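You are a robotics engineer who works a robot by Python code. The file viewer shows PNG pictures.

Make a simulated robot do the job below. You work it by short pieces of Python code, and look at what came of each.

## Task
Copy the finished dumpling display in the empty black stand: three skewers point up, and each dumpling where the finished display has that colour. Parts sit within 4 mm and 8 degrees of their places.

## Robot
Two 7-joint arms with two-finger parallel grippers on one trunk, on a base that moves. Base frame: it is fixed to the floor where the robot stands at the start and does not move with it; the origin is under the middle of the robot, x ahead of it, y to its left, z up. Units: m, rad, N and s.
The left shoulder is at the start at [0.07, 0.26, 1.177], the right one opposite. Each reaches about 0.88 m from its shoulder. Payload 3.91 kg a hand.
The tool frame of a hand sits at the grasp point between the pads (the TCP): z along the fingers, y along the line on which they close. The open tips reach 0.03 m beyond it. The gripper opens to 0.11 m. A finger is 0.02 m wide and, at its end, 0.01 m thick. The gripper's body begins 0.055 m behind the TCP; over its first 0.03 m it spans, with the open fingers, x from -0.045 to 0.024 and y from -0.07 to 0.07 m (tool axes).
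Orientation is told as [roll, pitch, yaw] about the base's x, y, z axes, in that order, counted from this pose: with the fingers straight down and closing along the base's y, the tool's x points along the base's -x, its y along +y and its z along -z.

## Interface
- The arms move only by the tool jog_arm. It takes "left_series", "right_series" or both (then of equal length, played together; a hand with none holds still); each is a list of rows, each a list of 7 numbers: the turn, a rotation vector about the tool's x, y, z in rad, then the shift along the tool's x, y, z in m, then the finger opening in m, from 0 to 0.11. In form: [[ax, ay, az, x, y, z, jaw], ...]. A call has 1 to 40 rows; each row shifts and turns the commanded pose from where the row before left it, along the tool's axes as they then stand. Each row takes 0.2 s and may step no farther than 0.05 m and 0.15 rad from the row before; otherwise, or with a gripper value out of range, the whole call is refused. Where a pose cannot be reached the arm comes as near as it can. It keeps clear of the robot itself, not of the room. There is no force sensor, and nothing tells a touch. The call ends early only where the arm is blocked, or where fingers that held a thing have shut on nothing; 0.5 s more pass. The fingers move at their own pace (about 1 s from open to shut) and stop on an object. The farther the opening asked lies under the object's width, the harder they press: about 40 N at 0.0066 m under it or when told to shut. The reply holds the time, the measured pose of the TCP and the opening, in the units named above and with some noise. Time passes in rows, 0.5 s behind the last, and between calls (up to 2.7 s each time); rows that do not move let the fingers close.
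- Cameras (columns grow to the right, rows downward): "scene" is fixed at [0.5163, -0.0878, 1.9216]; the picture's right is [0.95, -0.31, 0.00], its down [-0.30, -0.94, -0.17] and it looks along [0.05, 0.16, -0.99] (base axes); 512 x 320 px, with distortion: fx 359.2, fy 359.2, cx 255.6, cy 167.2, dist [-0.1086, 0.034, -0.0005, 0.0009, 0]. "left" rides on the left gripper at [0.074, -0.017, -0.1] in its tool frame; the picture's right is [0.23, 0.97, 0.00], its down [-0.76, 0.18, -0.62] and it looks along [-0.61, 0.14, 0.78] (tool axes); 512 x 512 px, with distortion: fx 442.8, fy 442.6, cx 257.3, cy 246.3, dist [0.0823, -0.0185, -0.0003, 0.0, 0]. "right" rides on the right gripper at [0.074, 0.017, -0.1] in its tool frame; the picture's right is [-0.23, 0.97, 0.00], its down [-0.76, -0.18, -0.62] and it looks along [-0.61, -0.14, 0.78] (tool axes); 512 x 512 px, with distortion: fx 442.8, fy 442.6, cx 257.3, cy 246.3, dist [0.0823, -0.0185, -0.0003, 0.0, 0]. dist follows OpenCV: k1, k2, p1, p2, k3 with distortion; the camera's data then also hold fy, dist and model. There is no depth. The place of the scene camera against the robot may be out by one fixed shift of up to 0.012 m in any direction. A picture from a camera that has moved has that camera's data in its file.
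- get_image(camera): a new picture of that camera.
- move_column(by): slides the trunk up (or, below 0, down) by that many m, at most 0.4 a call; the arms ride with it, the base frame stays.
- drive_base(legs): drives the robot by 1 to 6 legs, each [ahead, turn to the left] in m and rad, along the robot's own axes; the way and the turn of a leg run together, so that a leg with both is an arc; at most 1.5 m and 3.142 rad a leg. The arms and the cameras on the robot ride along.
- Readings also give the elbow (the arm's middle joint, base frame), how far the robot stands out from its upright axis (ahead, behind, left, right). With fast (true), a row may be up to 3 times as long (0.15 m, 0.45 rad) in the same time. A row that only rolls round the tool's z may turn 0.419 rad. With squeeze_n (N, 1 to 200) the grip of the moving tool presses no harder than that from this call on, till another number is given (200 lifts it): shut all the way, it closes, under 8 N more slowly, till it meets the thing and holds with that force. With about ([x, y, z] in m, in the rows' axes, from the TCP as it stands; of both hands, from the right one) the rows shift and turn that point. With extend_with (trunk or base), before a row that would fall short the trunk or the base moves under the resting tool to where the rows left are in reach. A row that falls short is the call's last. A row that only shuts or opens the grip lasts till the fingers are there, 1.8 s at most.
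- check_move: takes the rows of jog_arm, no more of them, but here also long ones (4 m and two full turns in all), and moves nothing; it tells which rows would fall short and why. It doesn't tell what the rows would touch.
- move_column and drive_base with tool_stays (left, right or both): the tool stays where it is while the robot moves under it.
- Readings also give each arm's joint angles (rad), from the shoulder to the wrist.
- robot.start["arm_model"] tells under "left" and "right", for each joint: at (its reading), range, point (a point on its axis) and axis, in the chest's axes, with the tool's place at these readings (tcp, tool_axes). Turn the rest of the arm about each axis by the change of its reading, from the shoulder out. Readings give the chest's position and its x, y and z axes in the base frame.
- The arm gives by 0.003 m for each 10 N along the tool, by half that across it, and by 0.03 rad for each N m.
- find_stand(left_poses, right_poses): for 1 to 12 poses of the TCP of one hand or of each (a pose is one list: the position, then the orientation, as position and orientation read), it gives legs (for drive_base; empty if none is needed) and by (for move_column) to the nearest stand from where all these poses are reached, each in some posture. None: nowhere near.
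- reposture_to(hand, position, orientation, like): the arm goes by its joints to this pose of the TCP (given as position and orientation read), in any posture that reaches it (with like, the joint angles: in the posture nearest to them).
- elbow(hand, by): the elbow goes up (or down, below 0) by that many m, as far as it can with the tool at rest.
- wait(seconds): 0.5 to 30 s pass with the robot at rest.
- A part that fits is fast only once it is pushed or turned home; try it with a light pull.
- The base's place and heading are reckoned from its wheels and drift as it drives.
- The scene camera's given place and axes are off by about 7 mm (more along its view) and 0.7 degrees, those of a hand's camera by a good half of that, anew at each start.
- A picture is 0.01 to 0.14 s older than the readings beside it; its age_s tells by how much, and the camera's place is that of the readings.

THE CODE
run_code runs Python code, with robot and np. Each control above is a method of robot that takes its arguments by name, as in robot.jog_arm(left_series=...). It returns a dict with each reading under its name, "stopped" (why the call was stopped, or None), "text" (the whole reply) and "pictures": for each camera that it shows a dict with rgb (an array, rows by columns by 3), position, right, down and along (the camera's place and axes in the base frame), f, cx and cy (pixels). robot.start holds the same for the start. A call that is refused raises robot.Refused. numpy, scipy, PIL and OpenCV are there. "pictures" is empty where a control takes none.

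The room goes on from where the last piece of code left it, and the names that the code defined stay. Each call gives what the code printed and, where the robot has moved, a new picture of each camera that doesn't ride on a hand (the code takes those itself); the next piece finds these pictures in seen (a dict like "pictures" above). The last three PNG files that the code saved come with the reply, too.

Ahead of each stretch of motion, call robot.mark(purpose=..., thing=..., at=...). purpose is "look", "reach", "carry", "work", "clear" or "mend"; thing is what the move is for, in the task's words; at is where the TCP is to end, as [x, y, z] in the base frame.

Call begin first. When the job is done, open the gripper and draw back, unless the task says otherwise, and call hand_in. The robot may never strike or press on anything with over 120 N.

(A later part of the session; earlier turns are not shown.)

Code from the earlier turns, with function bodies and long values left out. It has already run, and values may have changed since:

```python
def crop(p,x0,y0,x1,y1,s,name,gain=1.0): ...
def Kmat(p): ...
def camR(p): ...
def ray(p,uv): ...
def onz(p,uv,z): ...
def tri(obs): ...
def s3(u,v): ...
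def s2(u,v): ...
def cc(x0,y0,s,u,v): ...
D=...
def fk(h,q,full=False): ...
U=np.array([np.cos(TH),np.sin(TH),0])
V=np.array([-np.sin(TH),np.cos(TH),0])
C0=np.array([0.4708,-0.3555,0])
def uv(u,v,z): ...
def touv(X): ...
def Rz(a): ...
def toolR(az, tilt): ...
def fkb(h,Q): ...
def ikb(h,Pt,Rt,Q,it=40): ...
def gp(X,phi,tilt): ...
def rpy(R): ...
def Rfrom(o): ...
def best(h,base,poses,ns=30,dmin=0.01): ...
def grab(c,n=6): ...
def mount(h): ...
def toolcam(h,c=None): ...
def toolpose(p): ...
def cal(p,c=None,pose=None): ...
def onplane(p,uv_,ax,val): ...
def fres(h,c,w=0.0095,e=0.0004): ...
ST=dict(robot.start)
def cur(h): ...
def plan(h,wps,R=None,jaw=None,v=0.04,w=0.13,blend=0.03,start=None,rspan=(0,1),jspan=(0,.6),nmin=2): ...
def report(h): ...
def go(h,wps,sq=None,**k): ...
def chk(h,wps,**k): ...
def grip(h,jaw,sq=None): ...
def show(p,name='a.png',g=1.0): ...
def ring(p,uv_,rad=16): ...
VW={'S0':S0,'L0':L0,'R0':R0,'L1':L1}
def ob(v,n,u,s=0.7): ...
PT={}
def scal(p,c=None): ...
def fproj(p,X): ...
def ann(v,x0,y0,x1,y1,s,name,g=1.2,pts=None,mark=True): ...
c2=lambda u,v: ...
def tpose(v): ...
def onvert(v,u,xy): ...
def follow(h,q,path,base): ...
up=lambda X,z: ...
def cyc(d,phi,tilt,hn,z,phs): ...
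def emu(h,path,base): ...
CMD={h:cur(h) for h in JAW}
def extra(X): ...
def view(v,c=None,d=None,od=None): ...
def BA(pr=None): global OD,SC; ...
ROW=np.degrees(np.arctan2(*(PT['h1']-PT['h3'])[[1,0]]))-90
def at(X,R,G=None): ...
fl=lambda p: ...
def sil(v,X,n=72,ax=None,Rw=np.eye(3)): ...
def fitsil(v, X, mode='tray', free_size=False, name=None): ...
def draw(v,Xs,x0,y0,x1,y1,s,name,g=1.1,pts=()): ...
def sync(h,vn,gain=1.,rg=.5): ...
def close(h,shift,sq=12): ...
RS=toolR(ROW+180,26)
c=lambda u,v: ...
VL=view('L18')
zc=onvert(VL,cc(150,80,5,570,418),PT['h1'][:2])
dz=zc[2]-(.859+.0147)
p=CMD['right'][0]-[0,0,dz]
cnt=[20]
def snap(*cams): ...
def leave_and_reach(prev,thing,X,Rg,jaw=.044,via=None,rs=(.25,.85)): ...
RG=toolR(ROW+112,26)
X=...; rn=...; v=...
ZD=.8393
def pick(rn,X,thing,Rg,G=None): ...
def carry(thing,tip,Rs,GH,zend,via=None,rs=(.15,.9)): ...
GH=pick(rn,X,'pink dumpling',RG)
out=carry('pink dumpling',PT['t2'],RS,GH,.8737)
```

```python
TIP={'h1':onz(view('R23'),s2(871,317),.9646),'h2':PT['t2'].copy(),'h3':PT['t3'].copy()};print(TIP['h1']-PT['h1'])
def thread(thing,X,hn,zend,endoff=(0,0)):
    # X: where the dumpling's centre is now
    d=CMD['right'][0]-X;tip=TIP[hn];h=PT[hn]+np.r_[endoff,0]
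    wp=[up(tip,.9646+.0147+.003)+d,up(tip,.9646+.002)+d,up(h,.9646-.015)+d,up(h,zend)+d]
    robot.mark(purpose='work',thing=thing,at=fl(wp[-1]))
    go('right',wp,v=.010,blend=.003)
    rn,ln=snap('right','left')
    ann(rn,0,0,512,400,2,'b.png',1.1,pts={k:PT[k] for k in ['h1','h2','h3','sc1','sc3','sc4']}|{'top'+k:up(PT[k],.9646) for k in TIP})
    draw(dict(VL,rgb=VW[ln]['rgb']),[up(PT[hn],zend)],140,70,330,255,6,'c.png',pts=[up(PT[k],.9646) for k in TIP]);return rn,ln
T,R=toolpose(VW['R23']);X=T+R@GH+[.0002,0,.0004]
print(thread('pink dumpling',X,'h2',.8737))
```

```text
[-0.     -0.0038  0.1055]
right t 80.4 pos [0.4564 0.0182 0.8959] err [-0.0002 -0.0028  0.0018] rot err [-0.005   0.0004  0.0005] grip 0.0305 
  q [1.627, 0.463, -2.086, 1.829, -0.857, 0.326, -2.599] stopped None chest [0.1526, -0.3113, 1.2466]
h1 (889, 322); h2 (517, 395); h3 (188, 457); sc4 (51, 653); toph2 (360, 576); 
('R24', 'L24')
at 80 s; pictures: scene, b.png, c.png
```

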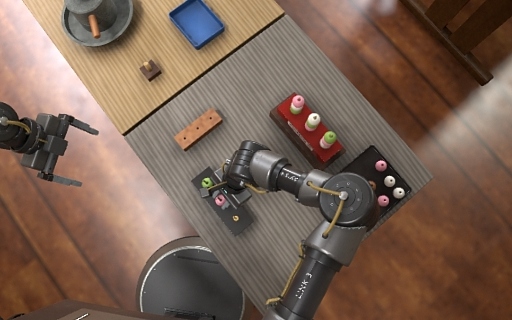

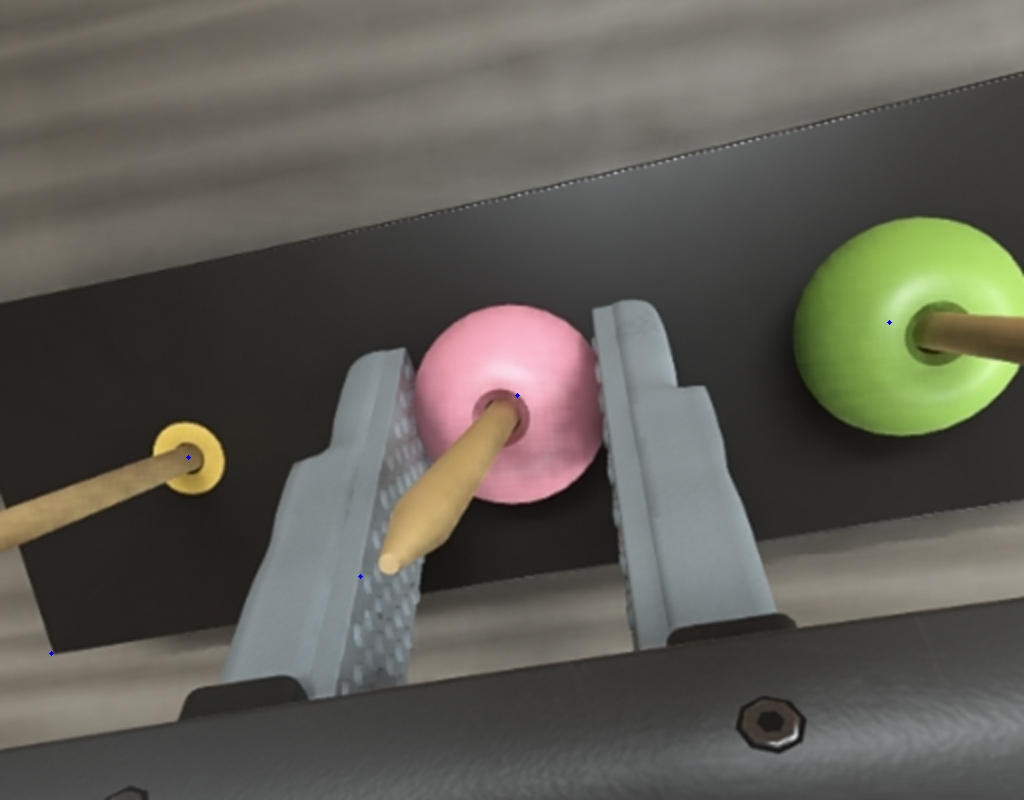

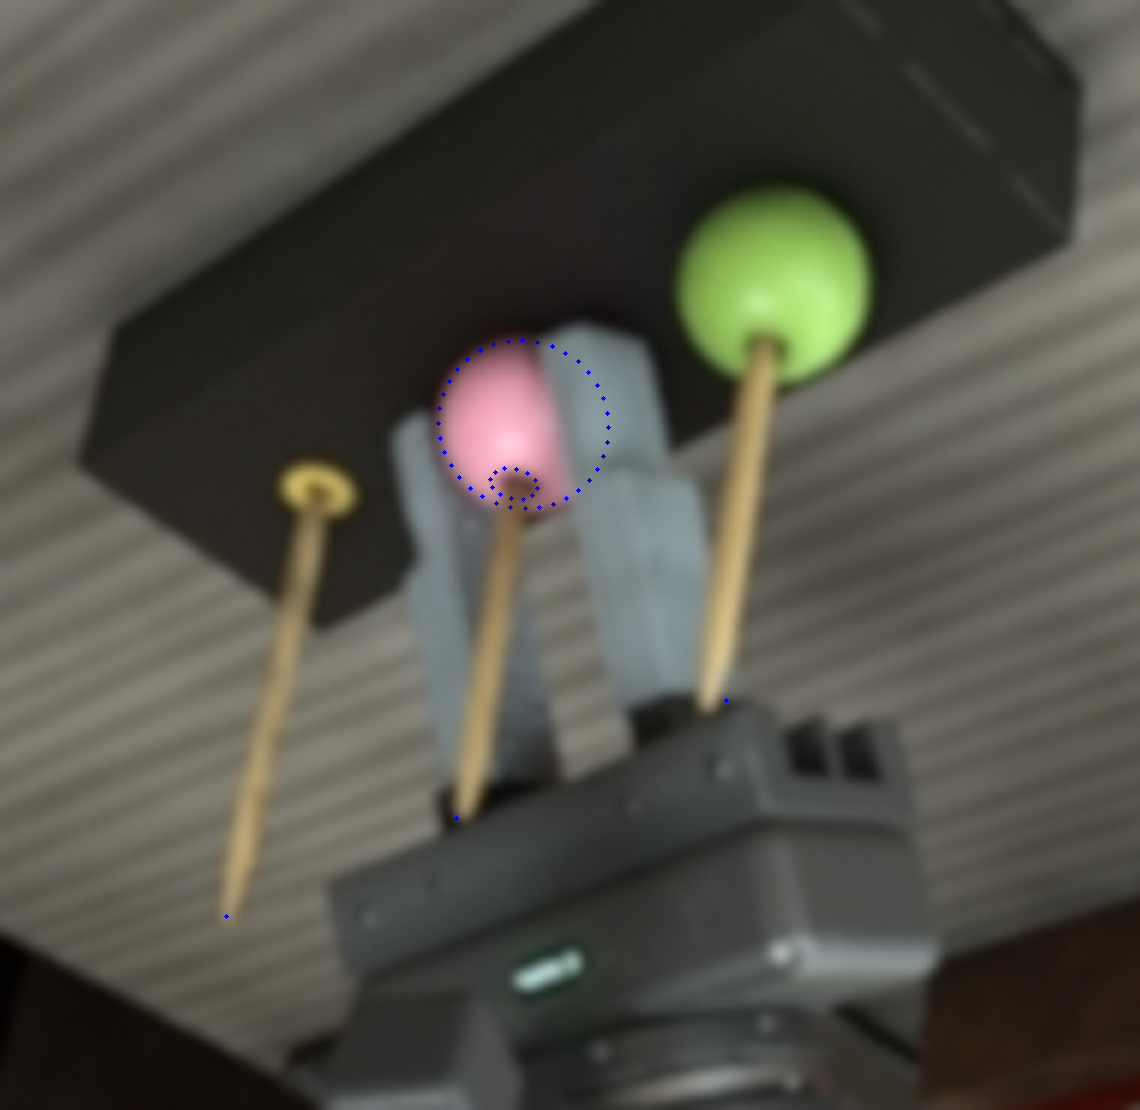

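```python
CMD['right']=(CMD['right'][0]+[0,-.002,0],CMD['right'][1])
def look_hover(k):
    rn,ln,sn=snap('right','left','scene');v=view(rn);X=fitsil(v,up(PT[k],ZD),free_size=True,name=k);print('shift',X-PT[k])
    draw(v,[X],0,0,512,400,2,'a.png');draw(dict(VL,rgb=VW[ln]['rgb']),PLACED,150,80,330,235,6,'b.png',pts=[up(PT[h],.9646) for h in TIP])
    draw(view(sn),[],190,165,250,235,14,'c.png',pts=[up(PT[h],.9646) for h in TIP]);return rn,X
PLACED=[up(PT['h1'],.8737),up(PT['h2'],.8737)]
RG=toolR(ROW+108,26)
if leave_and_reach('pink dumpling','white dumpling',up(PT['w3'],ZD),RG,jaw=.043,via=uv(.33,.12,1.03)): rn,X=look_hover('w3')
```

```text
right t 81.0 pos [0.4564 0.0183 0.8958] err [-0.0002 -0.0007  0.0017] rot err [-0.0057  0.0022  0.0005] grip 0.0428 
  q [1.627, 0.463, -2.087, 1.829, -0.857, 0.328, -2.601] stopped None chest [0.1526, -0.3114, 1.2466]
20 every row is in reach
right t 85.2 pos [ 0.8549 -0.1654  0.8937] err [ 0.0014  0.0002 -0.0018] rot err [-0.0008  0.0028  0.0032] grip 0.0428 
  q [1.759, 1.379, -2.244, 1.471, -0.84, 0.469, -2.541] stopped None chest [0.1529, -0.3117, 1.2462]
w3 fit [ 0.8478 -0.1599  0.8393] size 0.988 inl 60 / 60
shift [-0.     -0.001   0.0014]
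at 85 s; pictures: scene, a.png, b.png, c.png
```

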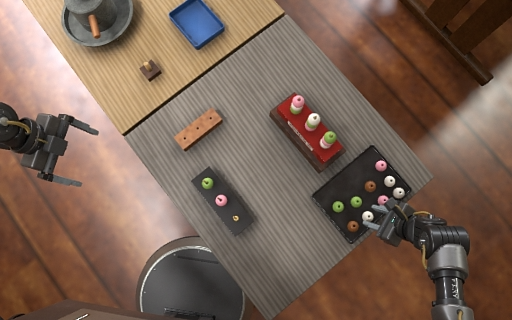

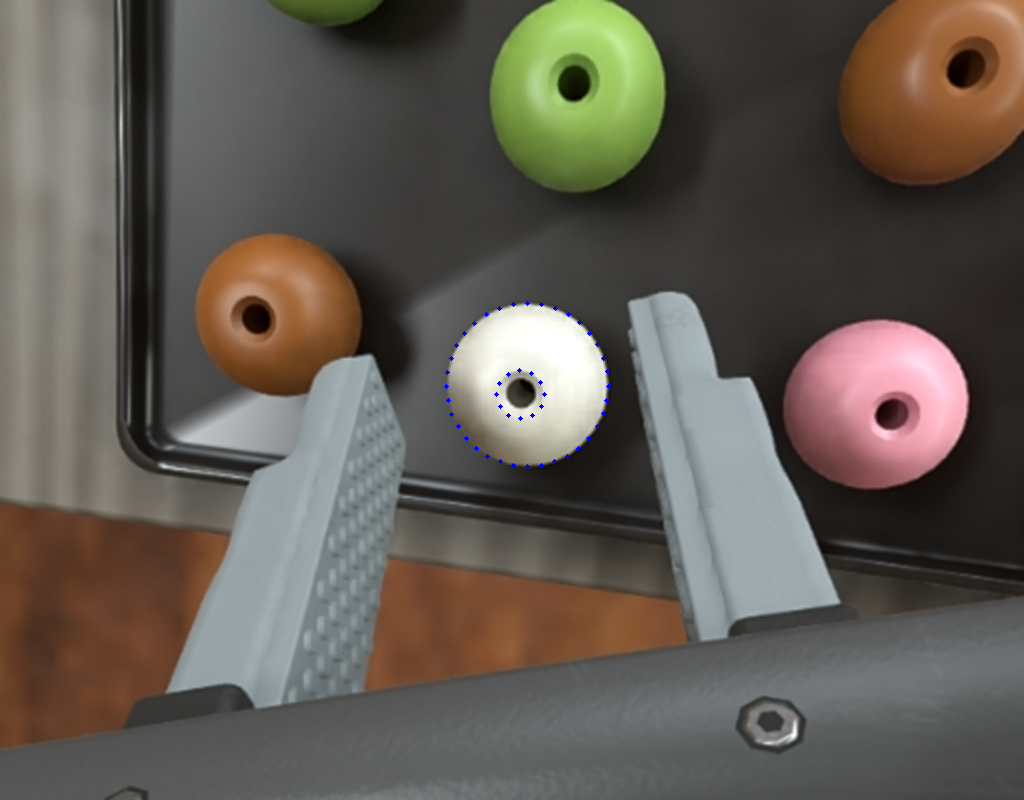

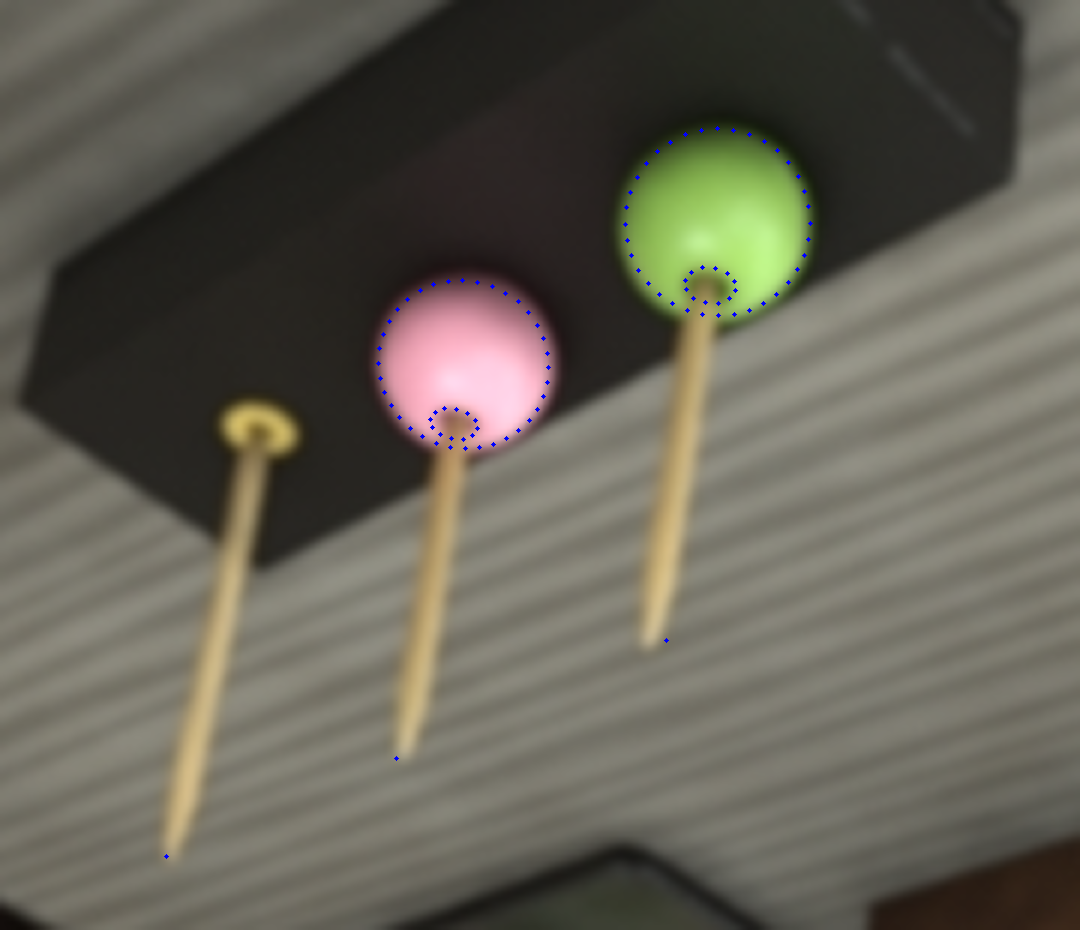

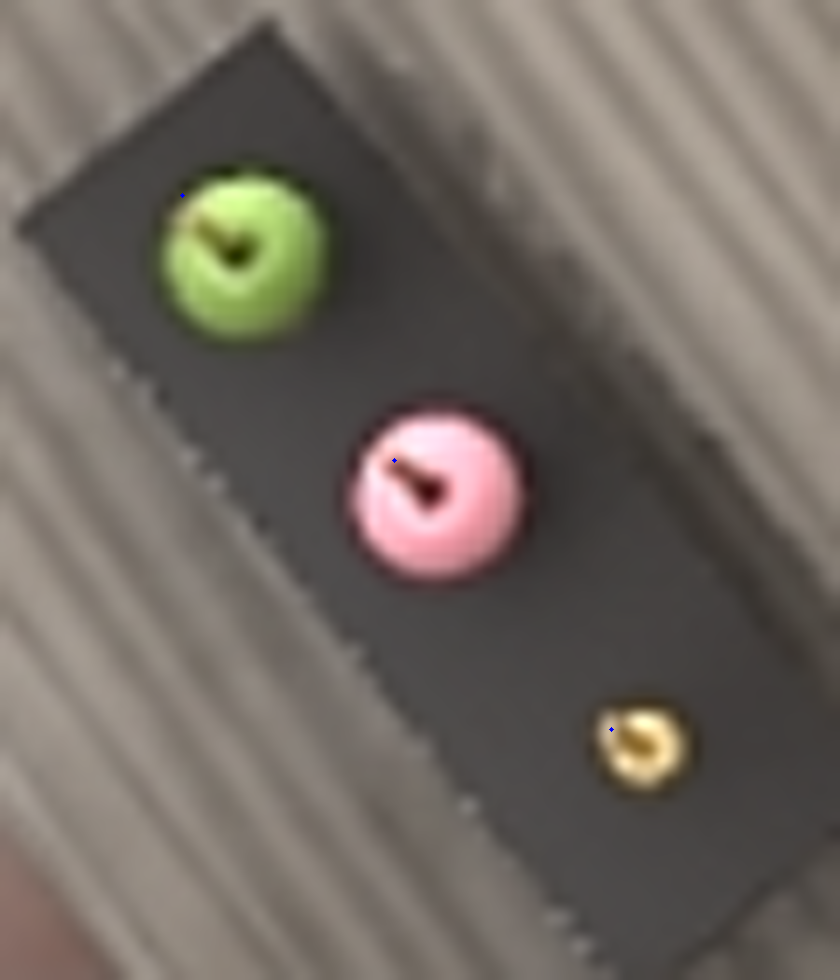

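```python
v=view(rn)
for k in ['g2','p3']: PT[k]=fitsil(v,up(PT[k],ZD),name=k)
B1=fitsil(v,onz(v,s2(945,85),ZD),name='b1');B2=fitsil(v,onz(v,s2(278,315),ZD),name='b2')
GH=pick(rn,X,'white dumpling',RG)
out=carry('white dumpling',TIP['h3'],RS,GH,.8737,via=uv(.29,.15,1.03));print(out)
```

```text
g2 fit [ 0.83   -0.1085  0.8393] size 0.989 inl 60 / 60
p3 fit [ 0.9087 -0.1301  0.8393] size 0.993 inl 72 / 72
b1 fit [ 0.8861 -0.0776  0.8393] size 0.999 inl 39 / 39
b2 fit [ 0.7967 -0.1729  0.8393] size 0.999 inl 46 / 46
target fit [ 0.8478 -0.1599  0.8393] size 0.989 inl 60 / 60
right t 86.4 pos [ 0.8548 -0.1645  0.8612] err [0.0009 0.0018 0.0017] rot err [-0.0002  0.0022  0.0048] grip 0.0428 
  q [1.642, 1.34, -2.251, 1.431, -0.71, 0.48, -2.522] stopped None chest [0.1529, -0.3115, 1.2461]
right t 87.7 pos [ 0.8551 -0.1647  0.8608] err [0.0012 0.0016 0.0013] rot err [-0.0021  0.0029 -0.0013] grip 0.0308 
  q [1.639, 1.342, -2.248, 1.431, -0.707, 0.476, -2.515] stopped None chest [0.1529, -0.3117, 1.2461]
held fit [ 0.8499 -0.1595  0.84  ] size 0.993 inl 47 / 47
in tool [-0.0026 -0.0002  0.0234]
18 every row is in reach
right t 91.1 pos [ 0.48   -0.0434  1.0093] err [-0.001  -0.0013  0.0003] rot err [ 0.0018 -0.0044 -0.0007] grip 0.0308 
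  q [1.815, 0.688, -1.909, 2.159, -1.037, 0.417, -2.45] stopped None chest [0.1534, -0.3117, 1.2462]
dumpling-tip [-0.0012  0.0004  0.0247]
h1 (1005, 263); h2 (768, 312); h3 (554, 356); t2 (870, 329); t3 (523, 399); sc3 (408, 269); sc4 (454, 484); 
('R27', 'L27')
at 91 s; pictures: scene, a.png, b.png, c.png
```

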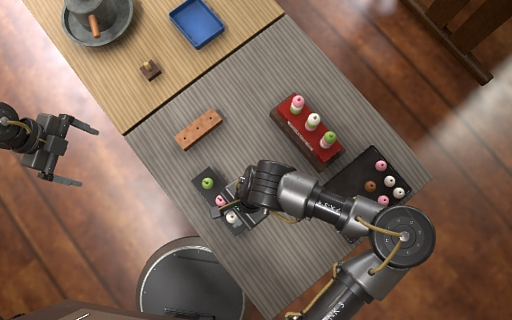

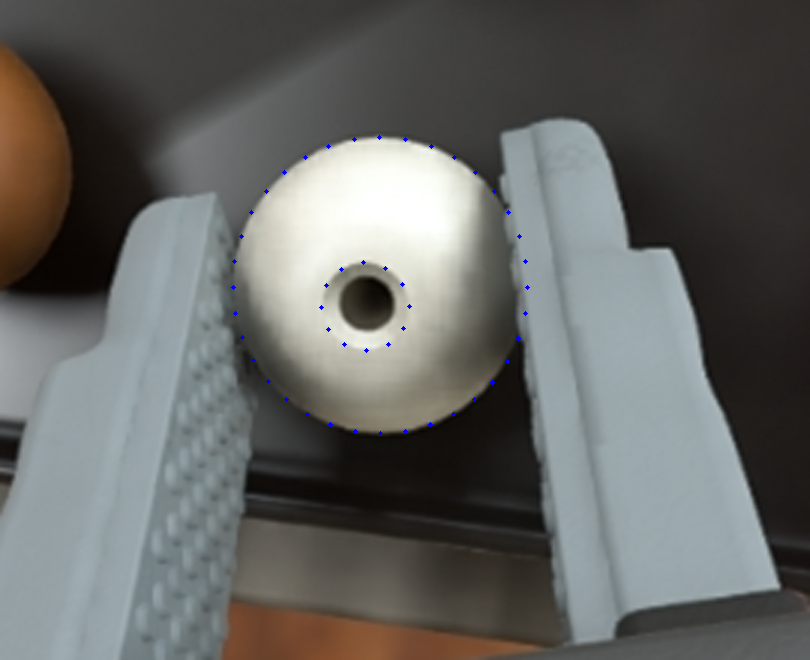

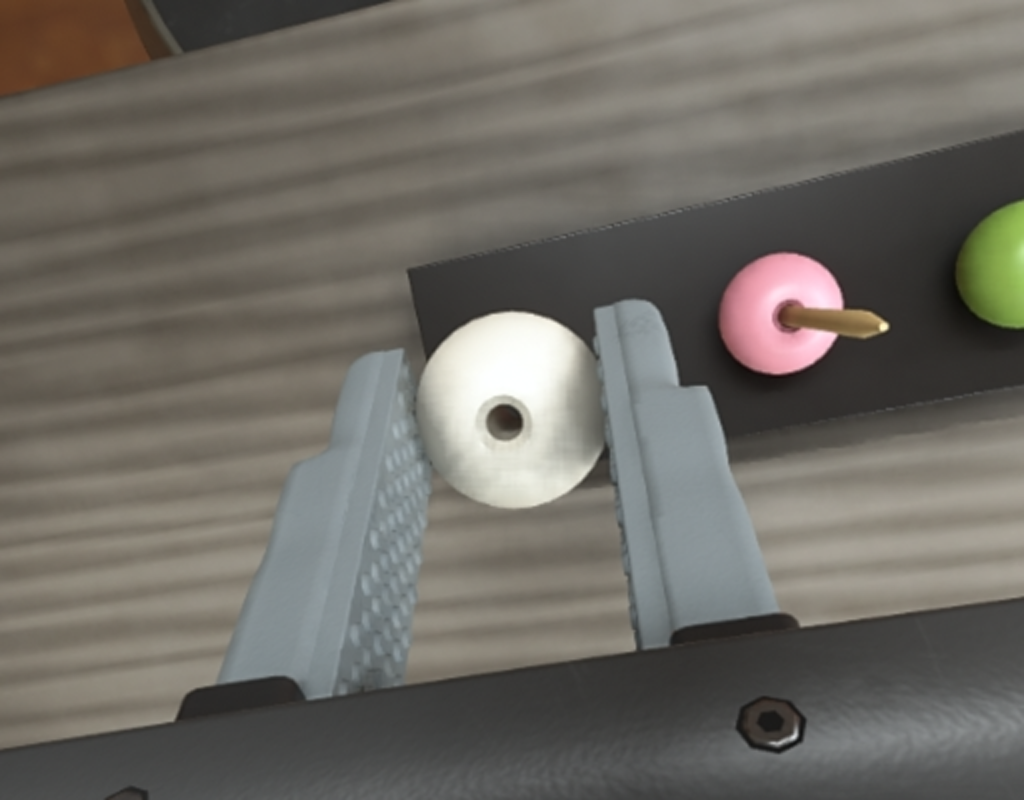

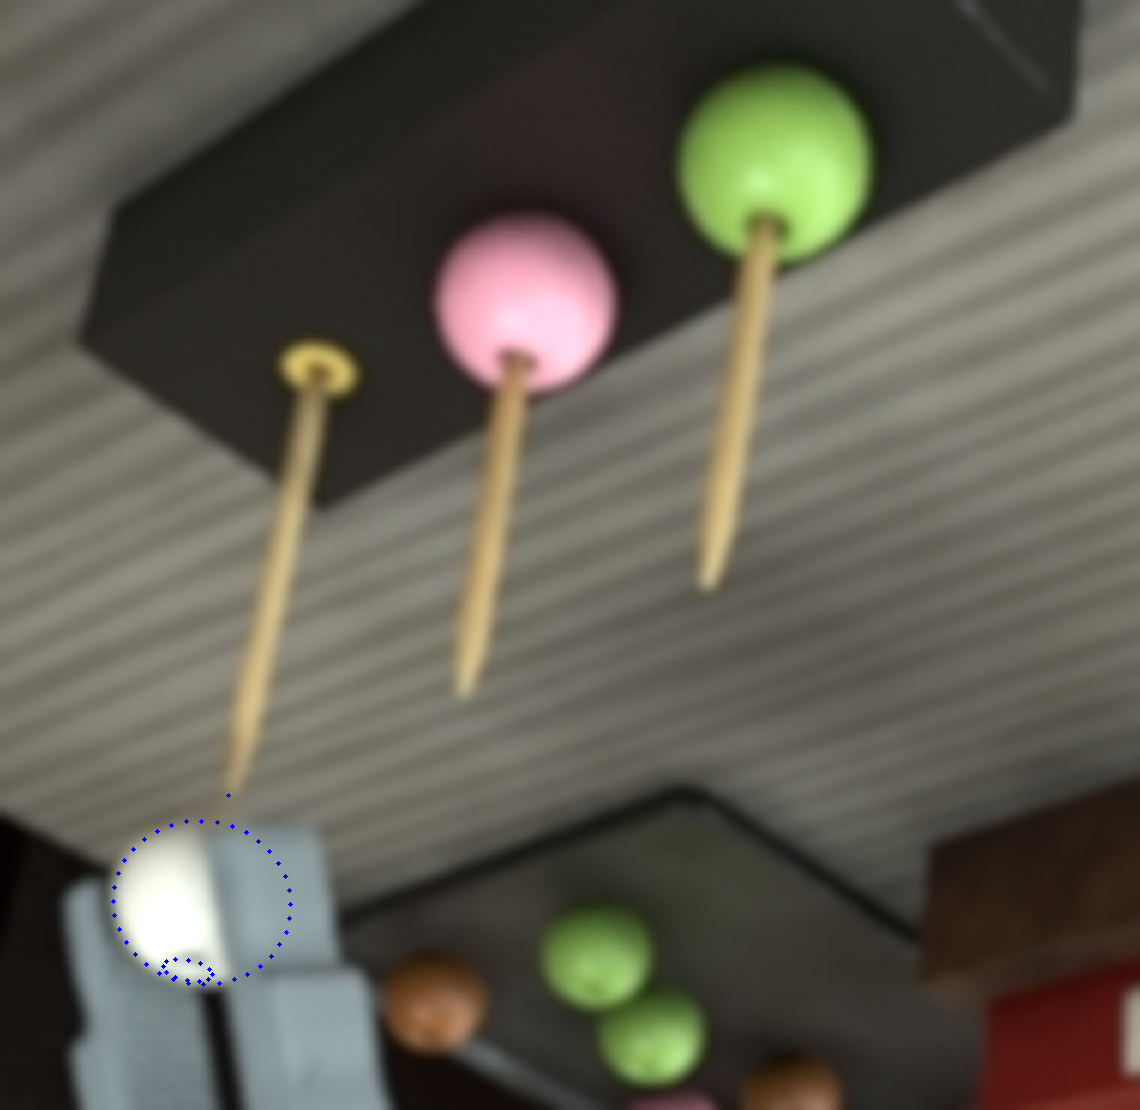

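```python
v=view('R27');TIP['h2']=onz(v,s2(884,327),.9646);print(TIP['h2']-PT['h2'],fitsil(v,PLACED[1])-PLACED[1])
T,R=toolpose(VW['R27']);X=T+R@GH+[0,.0001,-.0004]
print(thread('white dumpling',X,'h3',.8737))
```

```text
None fit [0.4491 0.0155 0.8737] size 1.0 inl 67 / 67
[-0.001   0.0023  0.1056] [-0.0001  0.0007  0.    ]
right t 94.2 pos [ 0.4808 -0.0428  0.8956] err [-0.0011 -0.      0.0013] rot err [ 0.0035 -0.0038 -0.0016] grip 0.0308 
  q [1.576, 0.641, -2.012, 2.018, -0.946, 0.211, -2.621] stopped None chest [0.1526, -0.3112, 1.2481]
h2 (886, 322); h3 (519, 393); sc3 (272, 246); sc4 (359, 598); toph3 (377, 575); 
('R28', 'L28')
at 94 s; pictures: scene, b.png, c.png
```

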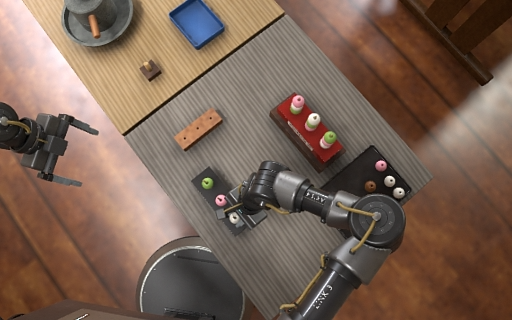

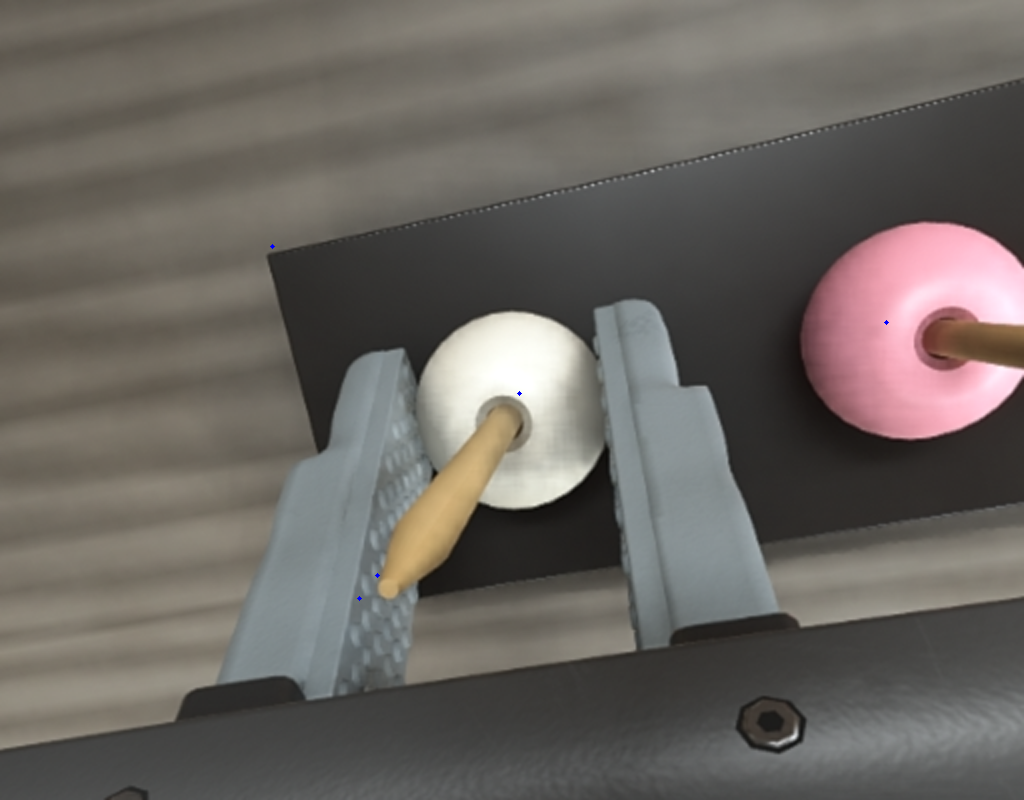

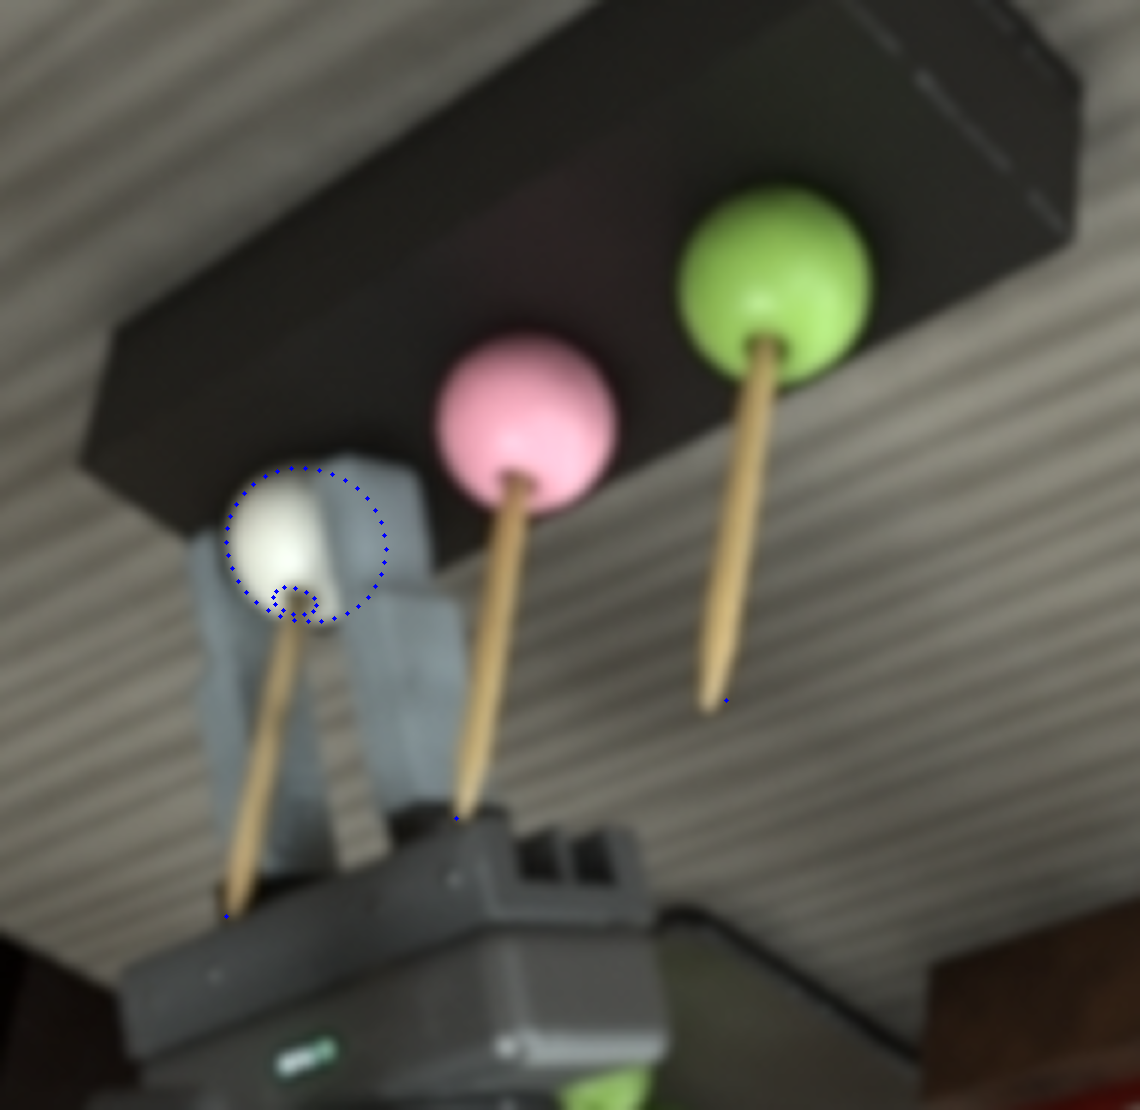

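```python
PLACED.append(up(PT['h3'],.8737))
for vn,us in [('R21',[(200,165),(1000,301),(152,210),(115,650),(230,205),(190,300)]),('R25',[(116,20),(118,420),(170,474),(1000,586),(163,200),(550,492)]),('R15',[(1003,560)])]:
    print(vn,[touv(onz(view(vn),s2(*u),.831))[:2] for u in us])
v=view('S0');o=np.mean([PT[k]-onz(v,cc(305,135,9,*D[k]),ZD) for k in ['p3','p2']],0)
for k in ['w1','w2']: PT[k]=up(onz(v,cc(305,135,9,*D[k]),ZD)+o,ZD)
LEFT={k:up(PT[k],ZD) for k in ['g3','g2','p3','p2','w1','w2']}|{'b1':B1,'b2':B2}
print({k:touv(X)[:2] for k,X in LEFT.items()})
def fingerpts(j):
    P_=[(x,s*(j/2+y),z) for s in(1,-1) for z in np.arange(.03,-.02,-.002) for x in np.linspace(-.01,.01,7) for y in np.linspace(0,.01 if z>.013 else .016,4)];return np.array(P_)
def clear(k,R,others,j=.043,G=None):
    W=at(LEFT[k],R,G)+fingerpts(j)@R.T;dn=min(np.linalg.norm(W-LEFT[o],axis=1).min() for o in others)-.0165
    u=(W-C0)@U;v_=(W-C0)@V;ins=np.minimum(np.minimum(u-.339,.579-u),np.minimum(v_-.021,.194-v_))
    return dn,np.hypot(np.maximum(ins,0),np.maximum(W[:,2]-.835,0)).min()
BASE=(.1528,-.3115,1.133,.0697)
for k,oth in [('g3',['g2','b2']),('g2',['b1','b2']),('p3',['b1','w1','w2']),('w2',['w1']),('w1',['b1','p2']),('p2',['b1'])]:
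  for tl in (26,0):
    print(k,tl,' '.join('%d:%d/%d'%(ph,*np.round(1000*np.array(clear(k,toolR(ROW+ph,tl),oth)))) for ph in range(0,181,15)))
for k,ph,tl,hn,z,phs in [('g3',135,26,'h2',.903,180),('g2',135,26,'h3',.932,150),('p3',115,26,'h3',.903,180),('w2',90,26,'h1',.903,180),('w2',90,0,'h1',.903,120),('w1',110,26,'h2',.932,140),('w1',60,26,'h2',.932,90),('p2',15,26,'h1',.932,70)]:
    o=follow('right',ST['right_joint angles'],[gp(up(PT['h3'],1.02),180,26)]+cyc(k,ph,tl,hn,z,phs),BASE);print(k,ph,tl,np.round([x[0] for x in o],2),round(max(x[1] for x in o),4),o[2][2].round(2))
```

```text
R21 [array([0.3407, 0.2004]), array([0.5023, 0.2028]), array([0.3314, 0.1897]), array([0.3313, 0.0891]), array([0.3476, 0.1938]), array([0.3409, 0.1731])]
R25 [array([0.3313, 0.1023]), array([0.3319, 0.0216]), array([0.3441, 0.0109]), array([0.5257, 0.0137]), array([0.3411, 0.0698]), array([0.43  , 0.0197])]
R15 [array([0.5823, 0.1382])]
{'g3': array([0.3736, 0.1231]), 'g2': array([0.4249, 0.0975]), 'p3': array([0.4901, 0.0484]), 'p2': array([0.558 , 0.1327]), 'w1': array([0.5458, 0.08  ]), 'w2': array([0.5437, 0.0357]), 'b1': array([0.4884, 0.1055]), 'b2': array([0.3703, 0.0498])}
g3 26 0:20/24 15:14/16 30:8/11 45:7/6 60:6/3 75:3/2 90:3/3 105:9/2 120:18/2 135:22/4 150:18/8 165:18/14 180:20/21
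g3 0 0:21/25 15:16/18 30:8/11 45:4/6 60:6/3 75:5/2 90:7/3 105:15/1 120:23/2 135:28/5 150:22/10 165:20/16 180:21/23
g2 26 0:25/40 15:33/38 30:29/39 45:21/42 60:15/47 75:13/47 90:13/49 105:10/52 120:9/47 135:13/42 150:21/39 165:23/38 180:28/40
g2 0 0:32/41 15:37/41 30:31/42 45:24/46 60:16/51 75:11/49 90:11/50 105:11/49 120:12/50 135:18/46 150:18/42 165:22/41 180:30/41
p3 26 0:5/0 15:8/0 30:7/0 45:5/0 60:5/5 75:4/11 90:0/17 105:2/10 120:9/4 135:9/0 150:7/0 165:7/0 180:6/0
p3 0 0:6/0 15:4/0 30:7/0 45:6/0 60:2/4 75:4/11 90:3/18 105:6/10 120:12/4 135:11/0 150:8/0 165:4/0 180:6/0
w2 26 0:-4/0 15:-6/0 30:-4/0 45:3/0 60:10/0 75:16/0 90:20/4 105:13/0 120:7/0 135:0/0 150:-6/0 165:-5/0 180:-5/0
w2 0 0:-4/0 15:-5/0 30:-2/0 45:6/0 60:12/0 75:18/0 90:22/4 105:16/0 120:10/0 135:2/0 150:-4/0 165:-5/0 180:-4/0
w1 26 0:5/20 15:4/12 30:9/6 45:7/2 60:10/1 75:12/0 90:12/2 105:15/1 120:10/2 135:4/5 150:4/10 165:3/15 180:-1/23
w1 0 0:2/22 15:4/14 30:11/8 45:10/3 60:10/0 75:10/0 90:10/2 105:16/0 120:12/2 135:5/5 150:2/10 165:3/17 180:2/24
p2 26 0:37/8 15:43/2 30:42/0 45:36/0 60:28/0 75:22/0 90:19/0 105:21/0 120:23/0 135:24/0 150:27/0 165:32/5 180:40/12
p2 0 0:44/10 15:50/2 30:49/0 45:43/0 60:34/0 75:26/0 90:22/0 105:22/0 120:21/0 135:21/0 150:26/0 165:34/4 180:42/12
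g3 135 26 [0.34 0.23 0.21 0.21 0.25 0.45 0.46] 0.0 [ 1.59  1.14 -2.2   1.46 -0.81  0.5  -2.79]
g2 135 26 [0.34 0.05 0.07 0.07 0.11 0.2  0.19] 0.0 [ 1.62  1.06 -2.35  1.2  -0.76  0.71 -2.89]
p3 115 26 [0.34 0.15 0.17 0.16 0.17 0.36 0.35] 0.0 [ 1.5   1.1  -2.25  0.92 -0.74  0.82 -2.74]
w2 90 26 [0.34 0.34 0.42 0.44 0.39 0.43 0.44] 0.0 [ 1.38  1.11 -2.06  0.8  -0.69  0.74 -2.4 ]
w2 90 0 [0.34 0.22 0.26 0.19 0.18 0.41 0.41] 0.0 [ 1.5   0.91 -2.21  0.75 -1.03  0.45 -2.4 ]
w1 110 26 [0.34 0.15 0.18 0.14 0.21 0.32 0.31] 0.0 [ 1.36  0.86 -2.31  0.45 -0.63  1.11 -2.6 ]
w1 60 26 [0.34 0.34 0.54 0.56 0.05 0.06 0.05] 0.0 [ 1.43  1.2  -2.02  1.18 -0.56  0.25 -1.73]
p2 15 26 [0.34 0.34 0.5  0.45 0.21 0.24 0.23] 0.0 [ 1.46  1.04 -2.    1.29 -0.73 -0.23 -0.82]
at 94 s; pictures: none, as the robot has not moved
```

```python
RG=toolR(ROW+138,26)
if leave_and_reach('white dumpling','green dumpling',up(PT['g3'],ZD),RG,jaw=.043,via=uv(.29,.17,1.03)): rn,X=look_hover('g3')
```

```text
right t 95.0 pos [ 0.4806 -0.0433  0.8953] err [-0.0013 -0.0005  0.001 ] rot err [ 0.0035 -0.0038 -0.0016] grip 0.0431 
  q [1.576, 0.641, -2.012, 2.019, -0.946, 0.209, -2.621] stopped None chest [0.1525, -0.3112, 1.2481]
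16 every row is in reach
right t 98.4 pos [ 0.7815 -0.1052  0.8961] err [0.0004 0.0013 0.0006] rot err [ 0.0009 -0.0001 -0.0031] grip 0.0431 
  q [1.669, 1.171, -2.138, 1.515, -0.965, 0.503, -2.845] stopped None chest [0.1528, -0.3119, 1.2468]
g3 fit [ 0.7721 -0.1052  0.8393] size 0.989 inl 72 / 72
shift [-0.0008 -0.0017  0.0014]
at 98 s; pictures: scene, a.png, b.png, c.png
```

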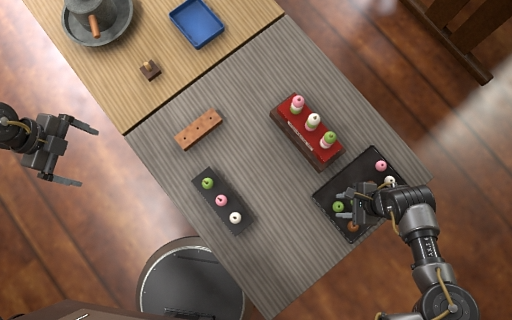

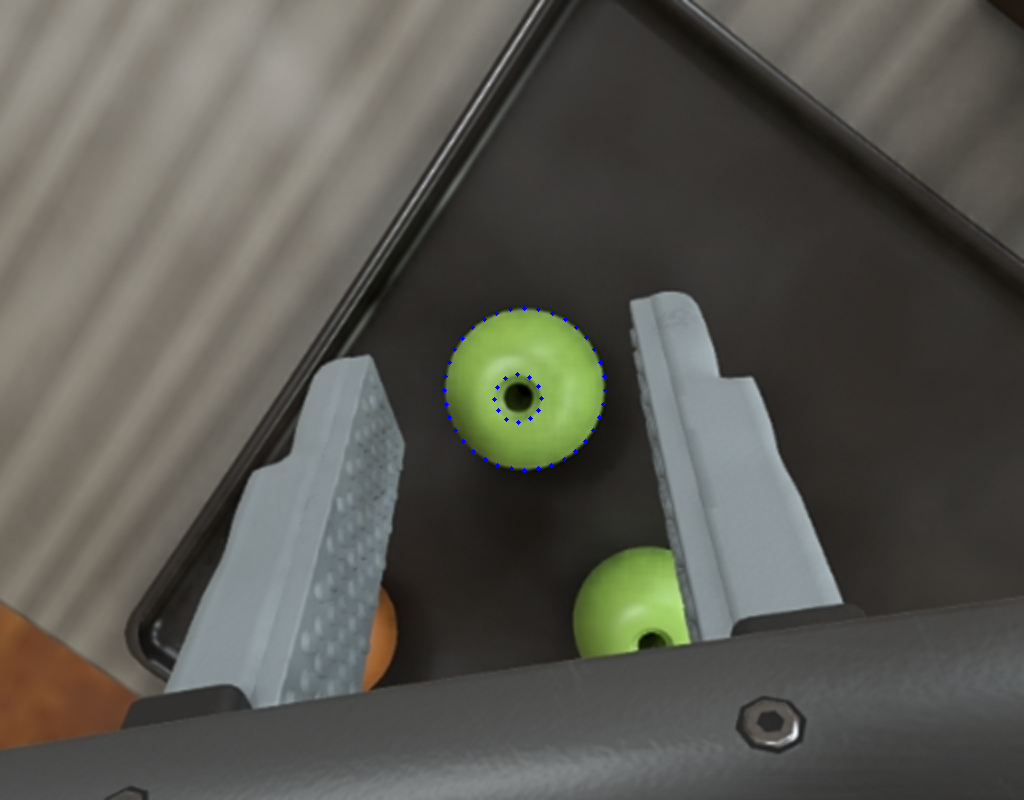

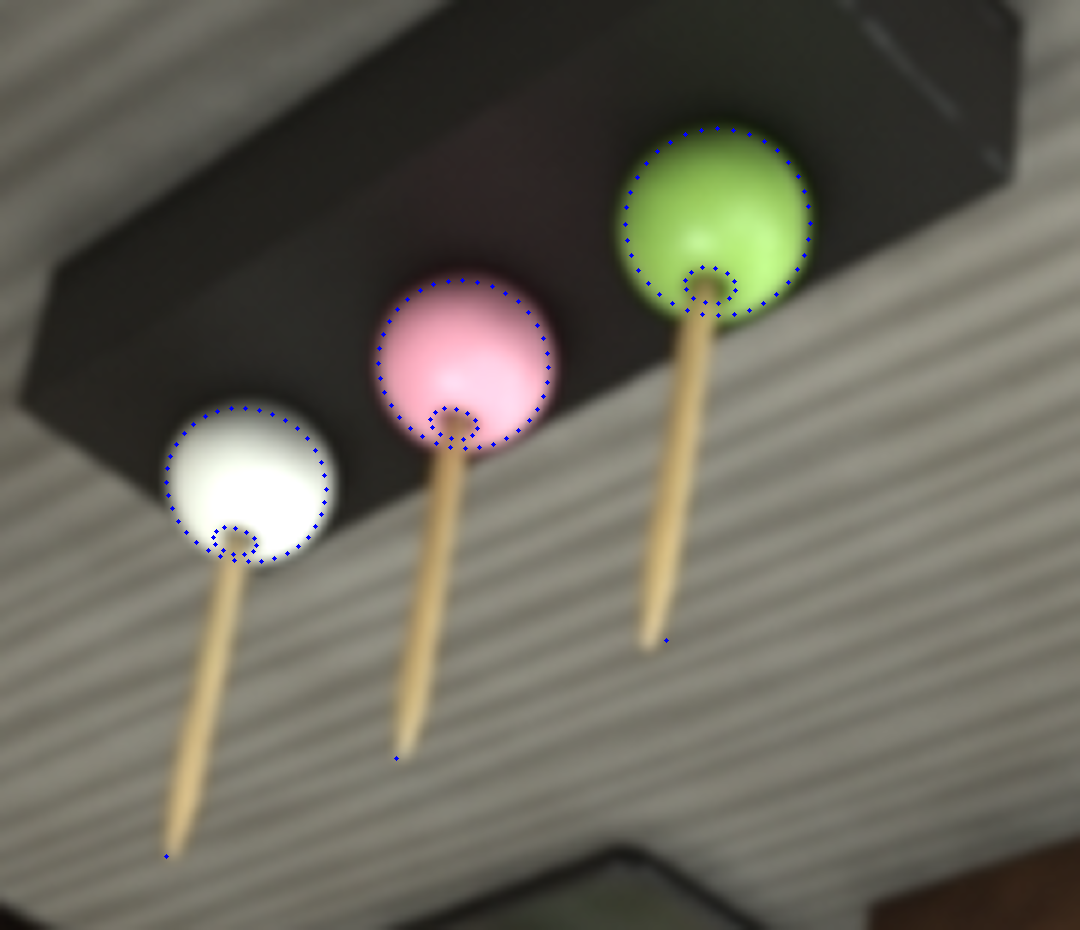

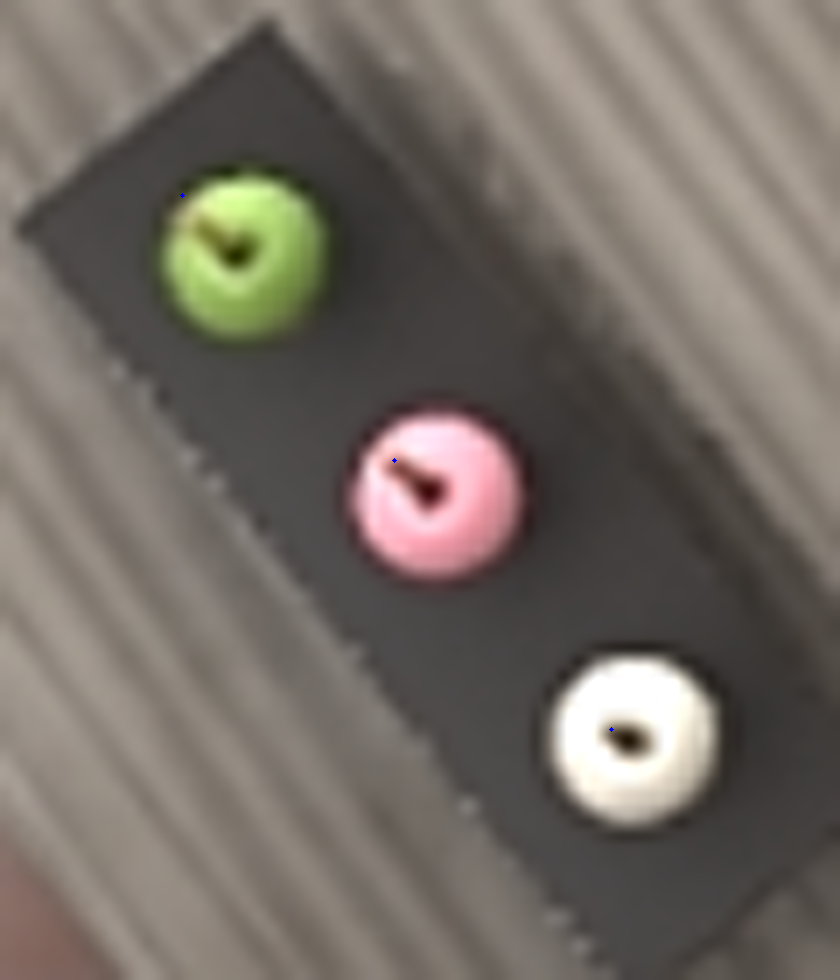

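```python
GH=pick(rn,X,'green dumpling',RG)
out=carry('green dumpling',TIP['h2'],RS,GH,.903,via=uv(.28,.2,1.03));print(out)
def register(rn,GH):
    v=view(rn);T,R=toolpose(VW[rn]);return T+R@GH
```

```text
target fit [ 0.7721 -0.1052  0.8393] size 0.989 inl 72 / 72
right t 99.6 pos [ 0.7804 -0.1062  0.8593] err [-0.0006  0.0012 -0.0002] rot err [ 0.0009 -0.0001 -0.0031] grip 0.0431 
  q [1.571, 1.145, -2.14, 1.464, -0.878, 0.497, -2.857] stopped None chest [0.1529, -0.3119, 1.2468]
right t 101.1 pos [ 0.7812 -0.1064  0.861 ] err [0.0002 0.001  0.0015] rot err [0.0041 0.0009 0.0085] grip 0.0314 
  q [1.573, 1.141, -2.142, 1.461, -0.881, 0.501, -2.868] stopped None chest [0.1528, -0.312, 1.2468]
held fit [ 0.7735 -0.1045  0.8391] size 0.99 inl 49 / 49
in tool [-0.0025 -0.0001  0.0227]
17 every row is in reach
right t 104.4 pos [0.4544 0.0193 1.0085] err [-0.0009 -0.0008 -0.0003] rot err [-0.0012  0.003   0.0003] grip 0.0314 
  q [1.78, 0.527, -1.881, 1.95, -1.042, 0.468, -2.482] stopped None chest [0.1529, -0.3115, 1.2478]
dumpling-tip [-0.0009 -0.0017  0.0226]
h1 (769, 320); h2 (554, 363); h3 (354, 402); t1 (868, 339); t2 (521, 405); t3 (208, 465); sc1 (922, 410); sc3 (209, 317); sc4 (264, 525); 
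('R31', 'L31')
at 104 s; pictures: scene, a.png, b.png, c.png
```

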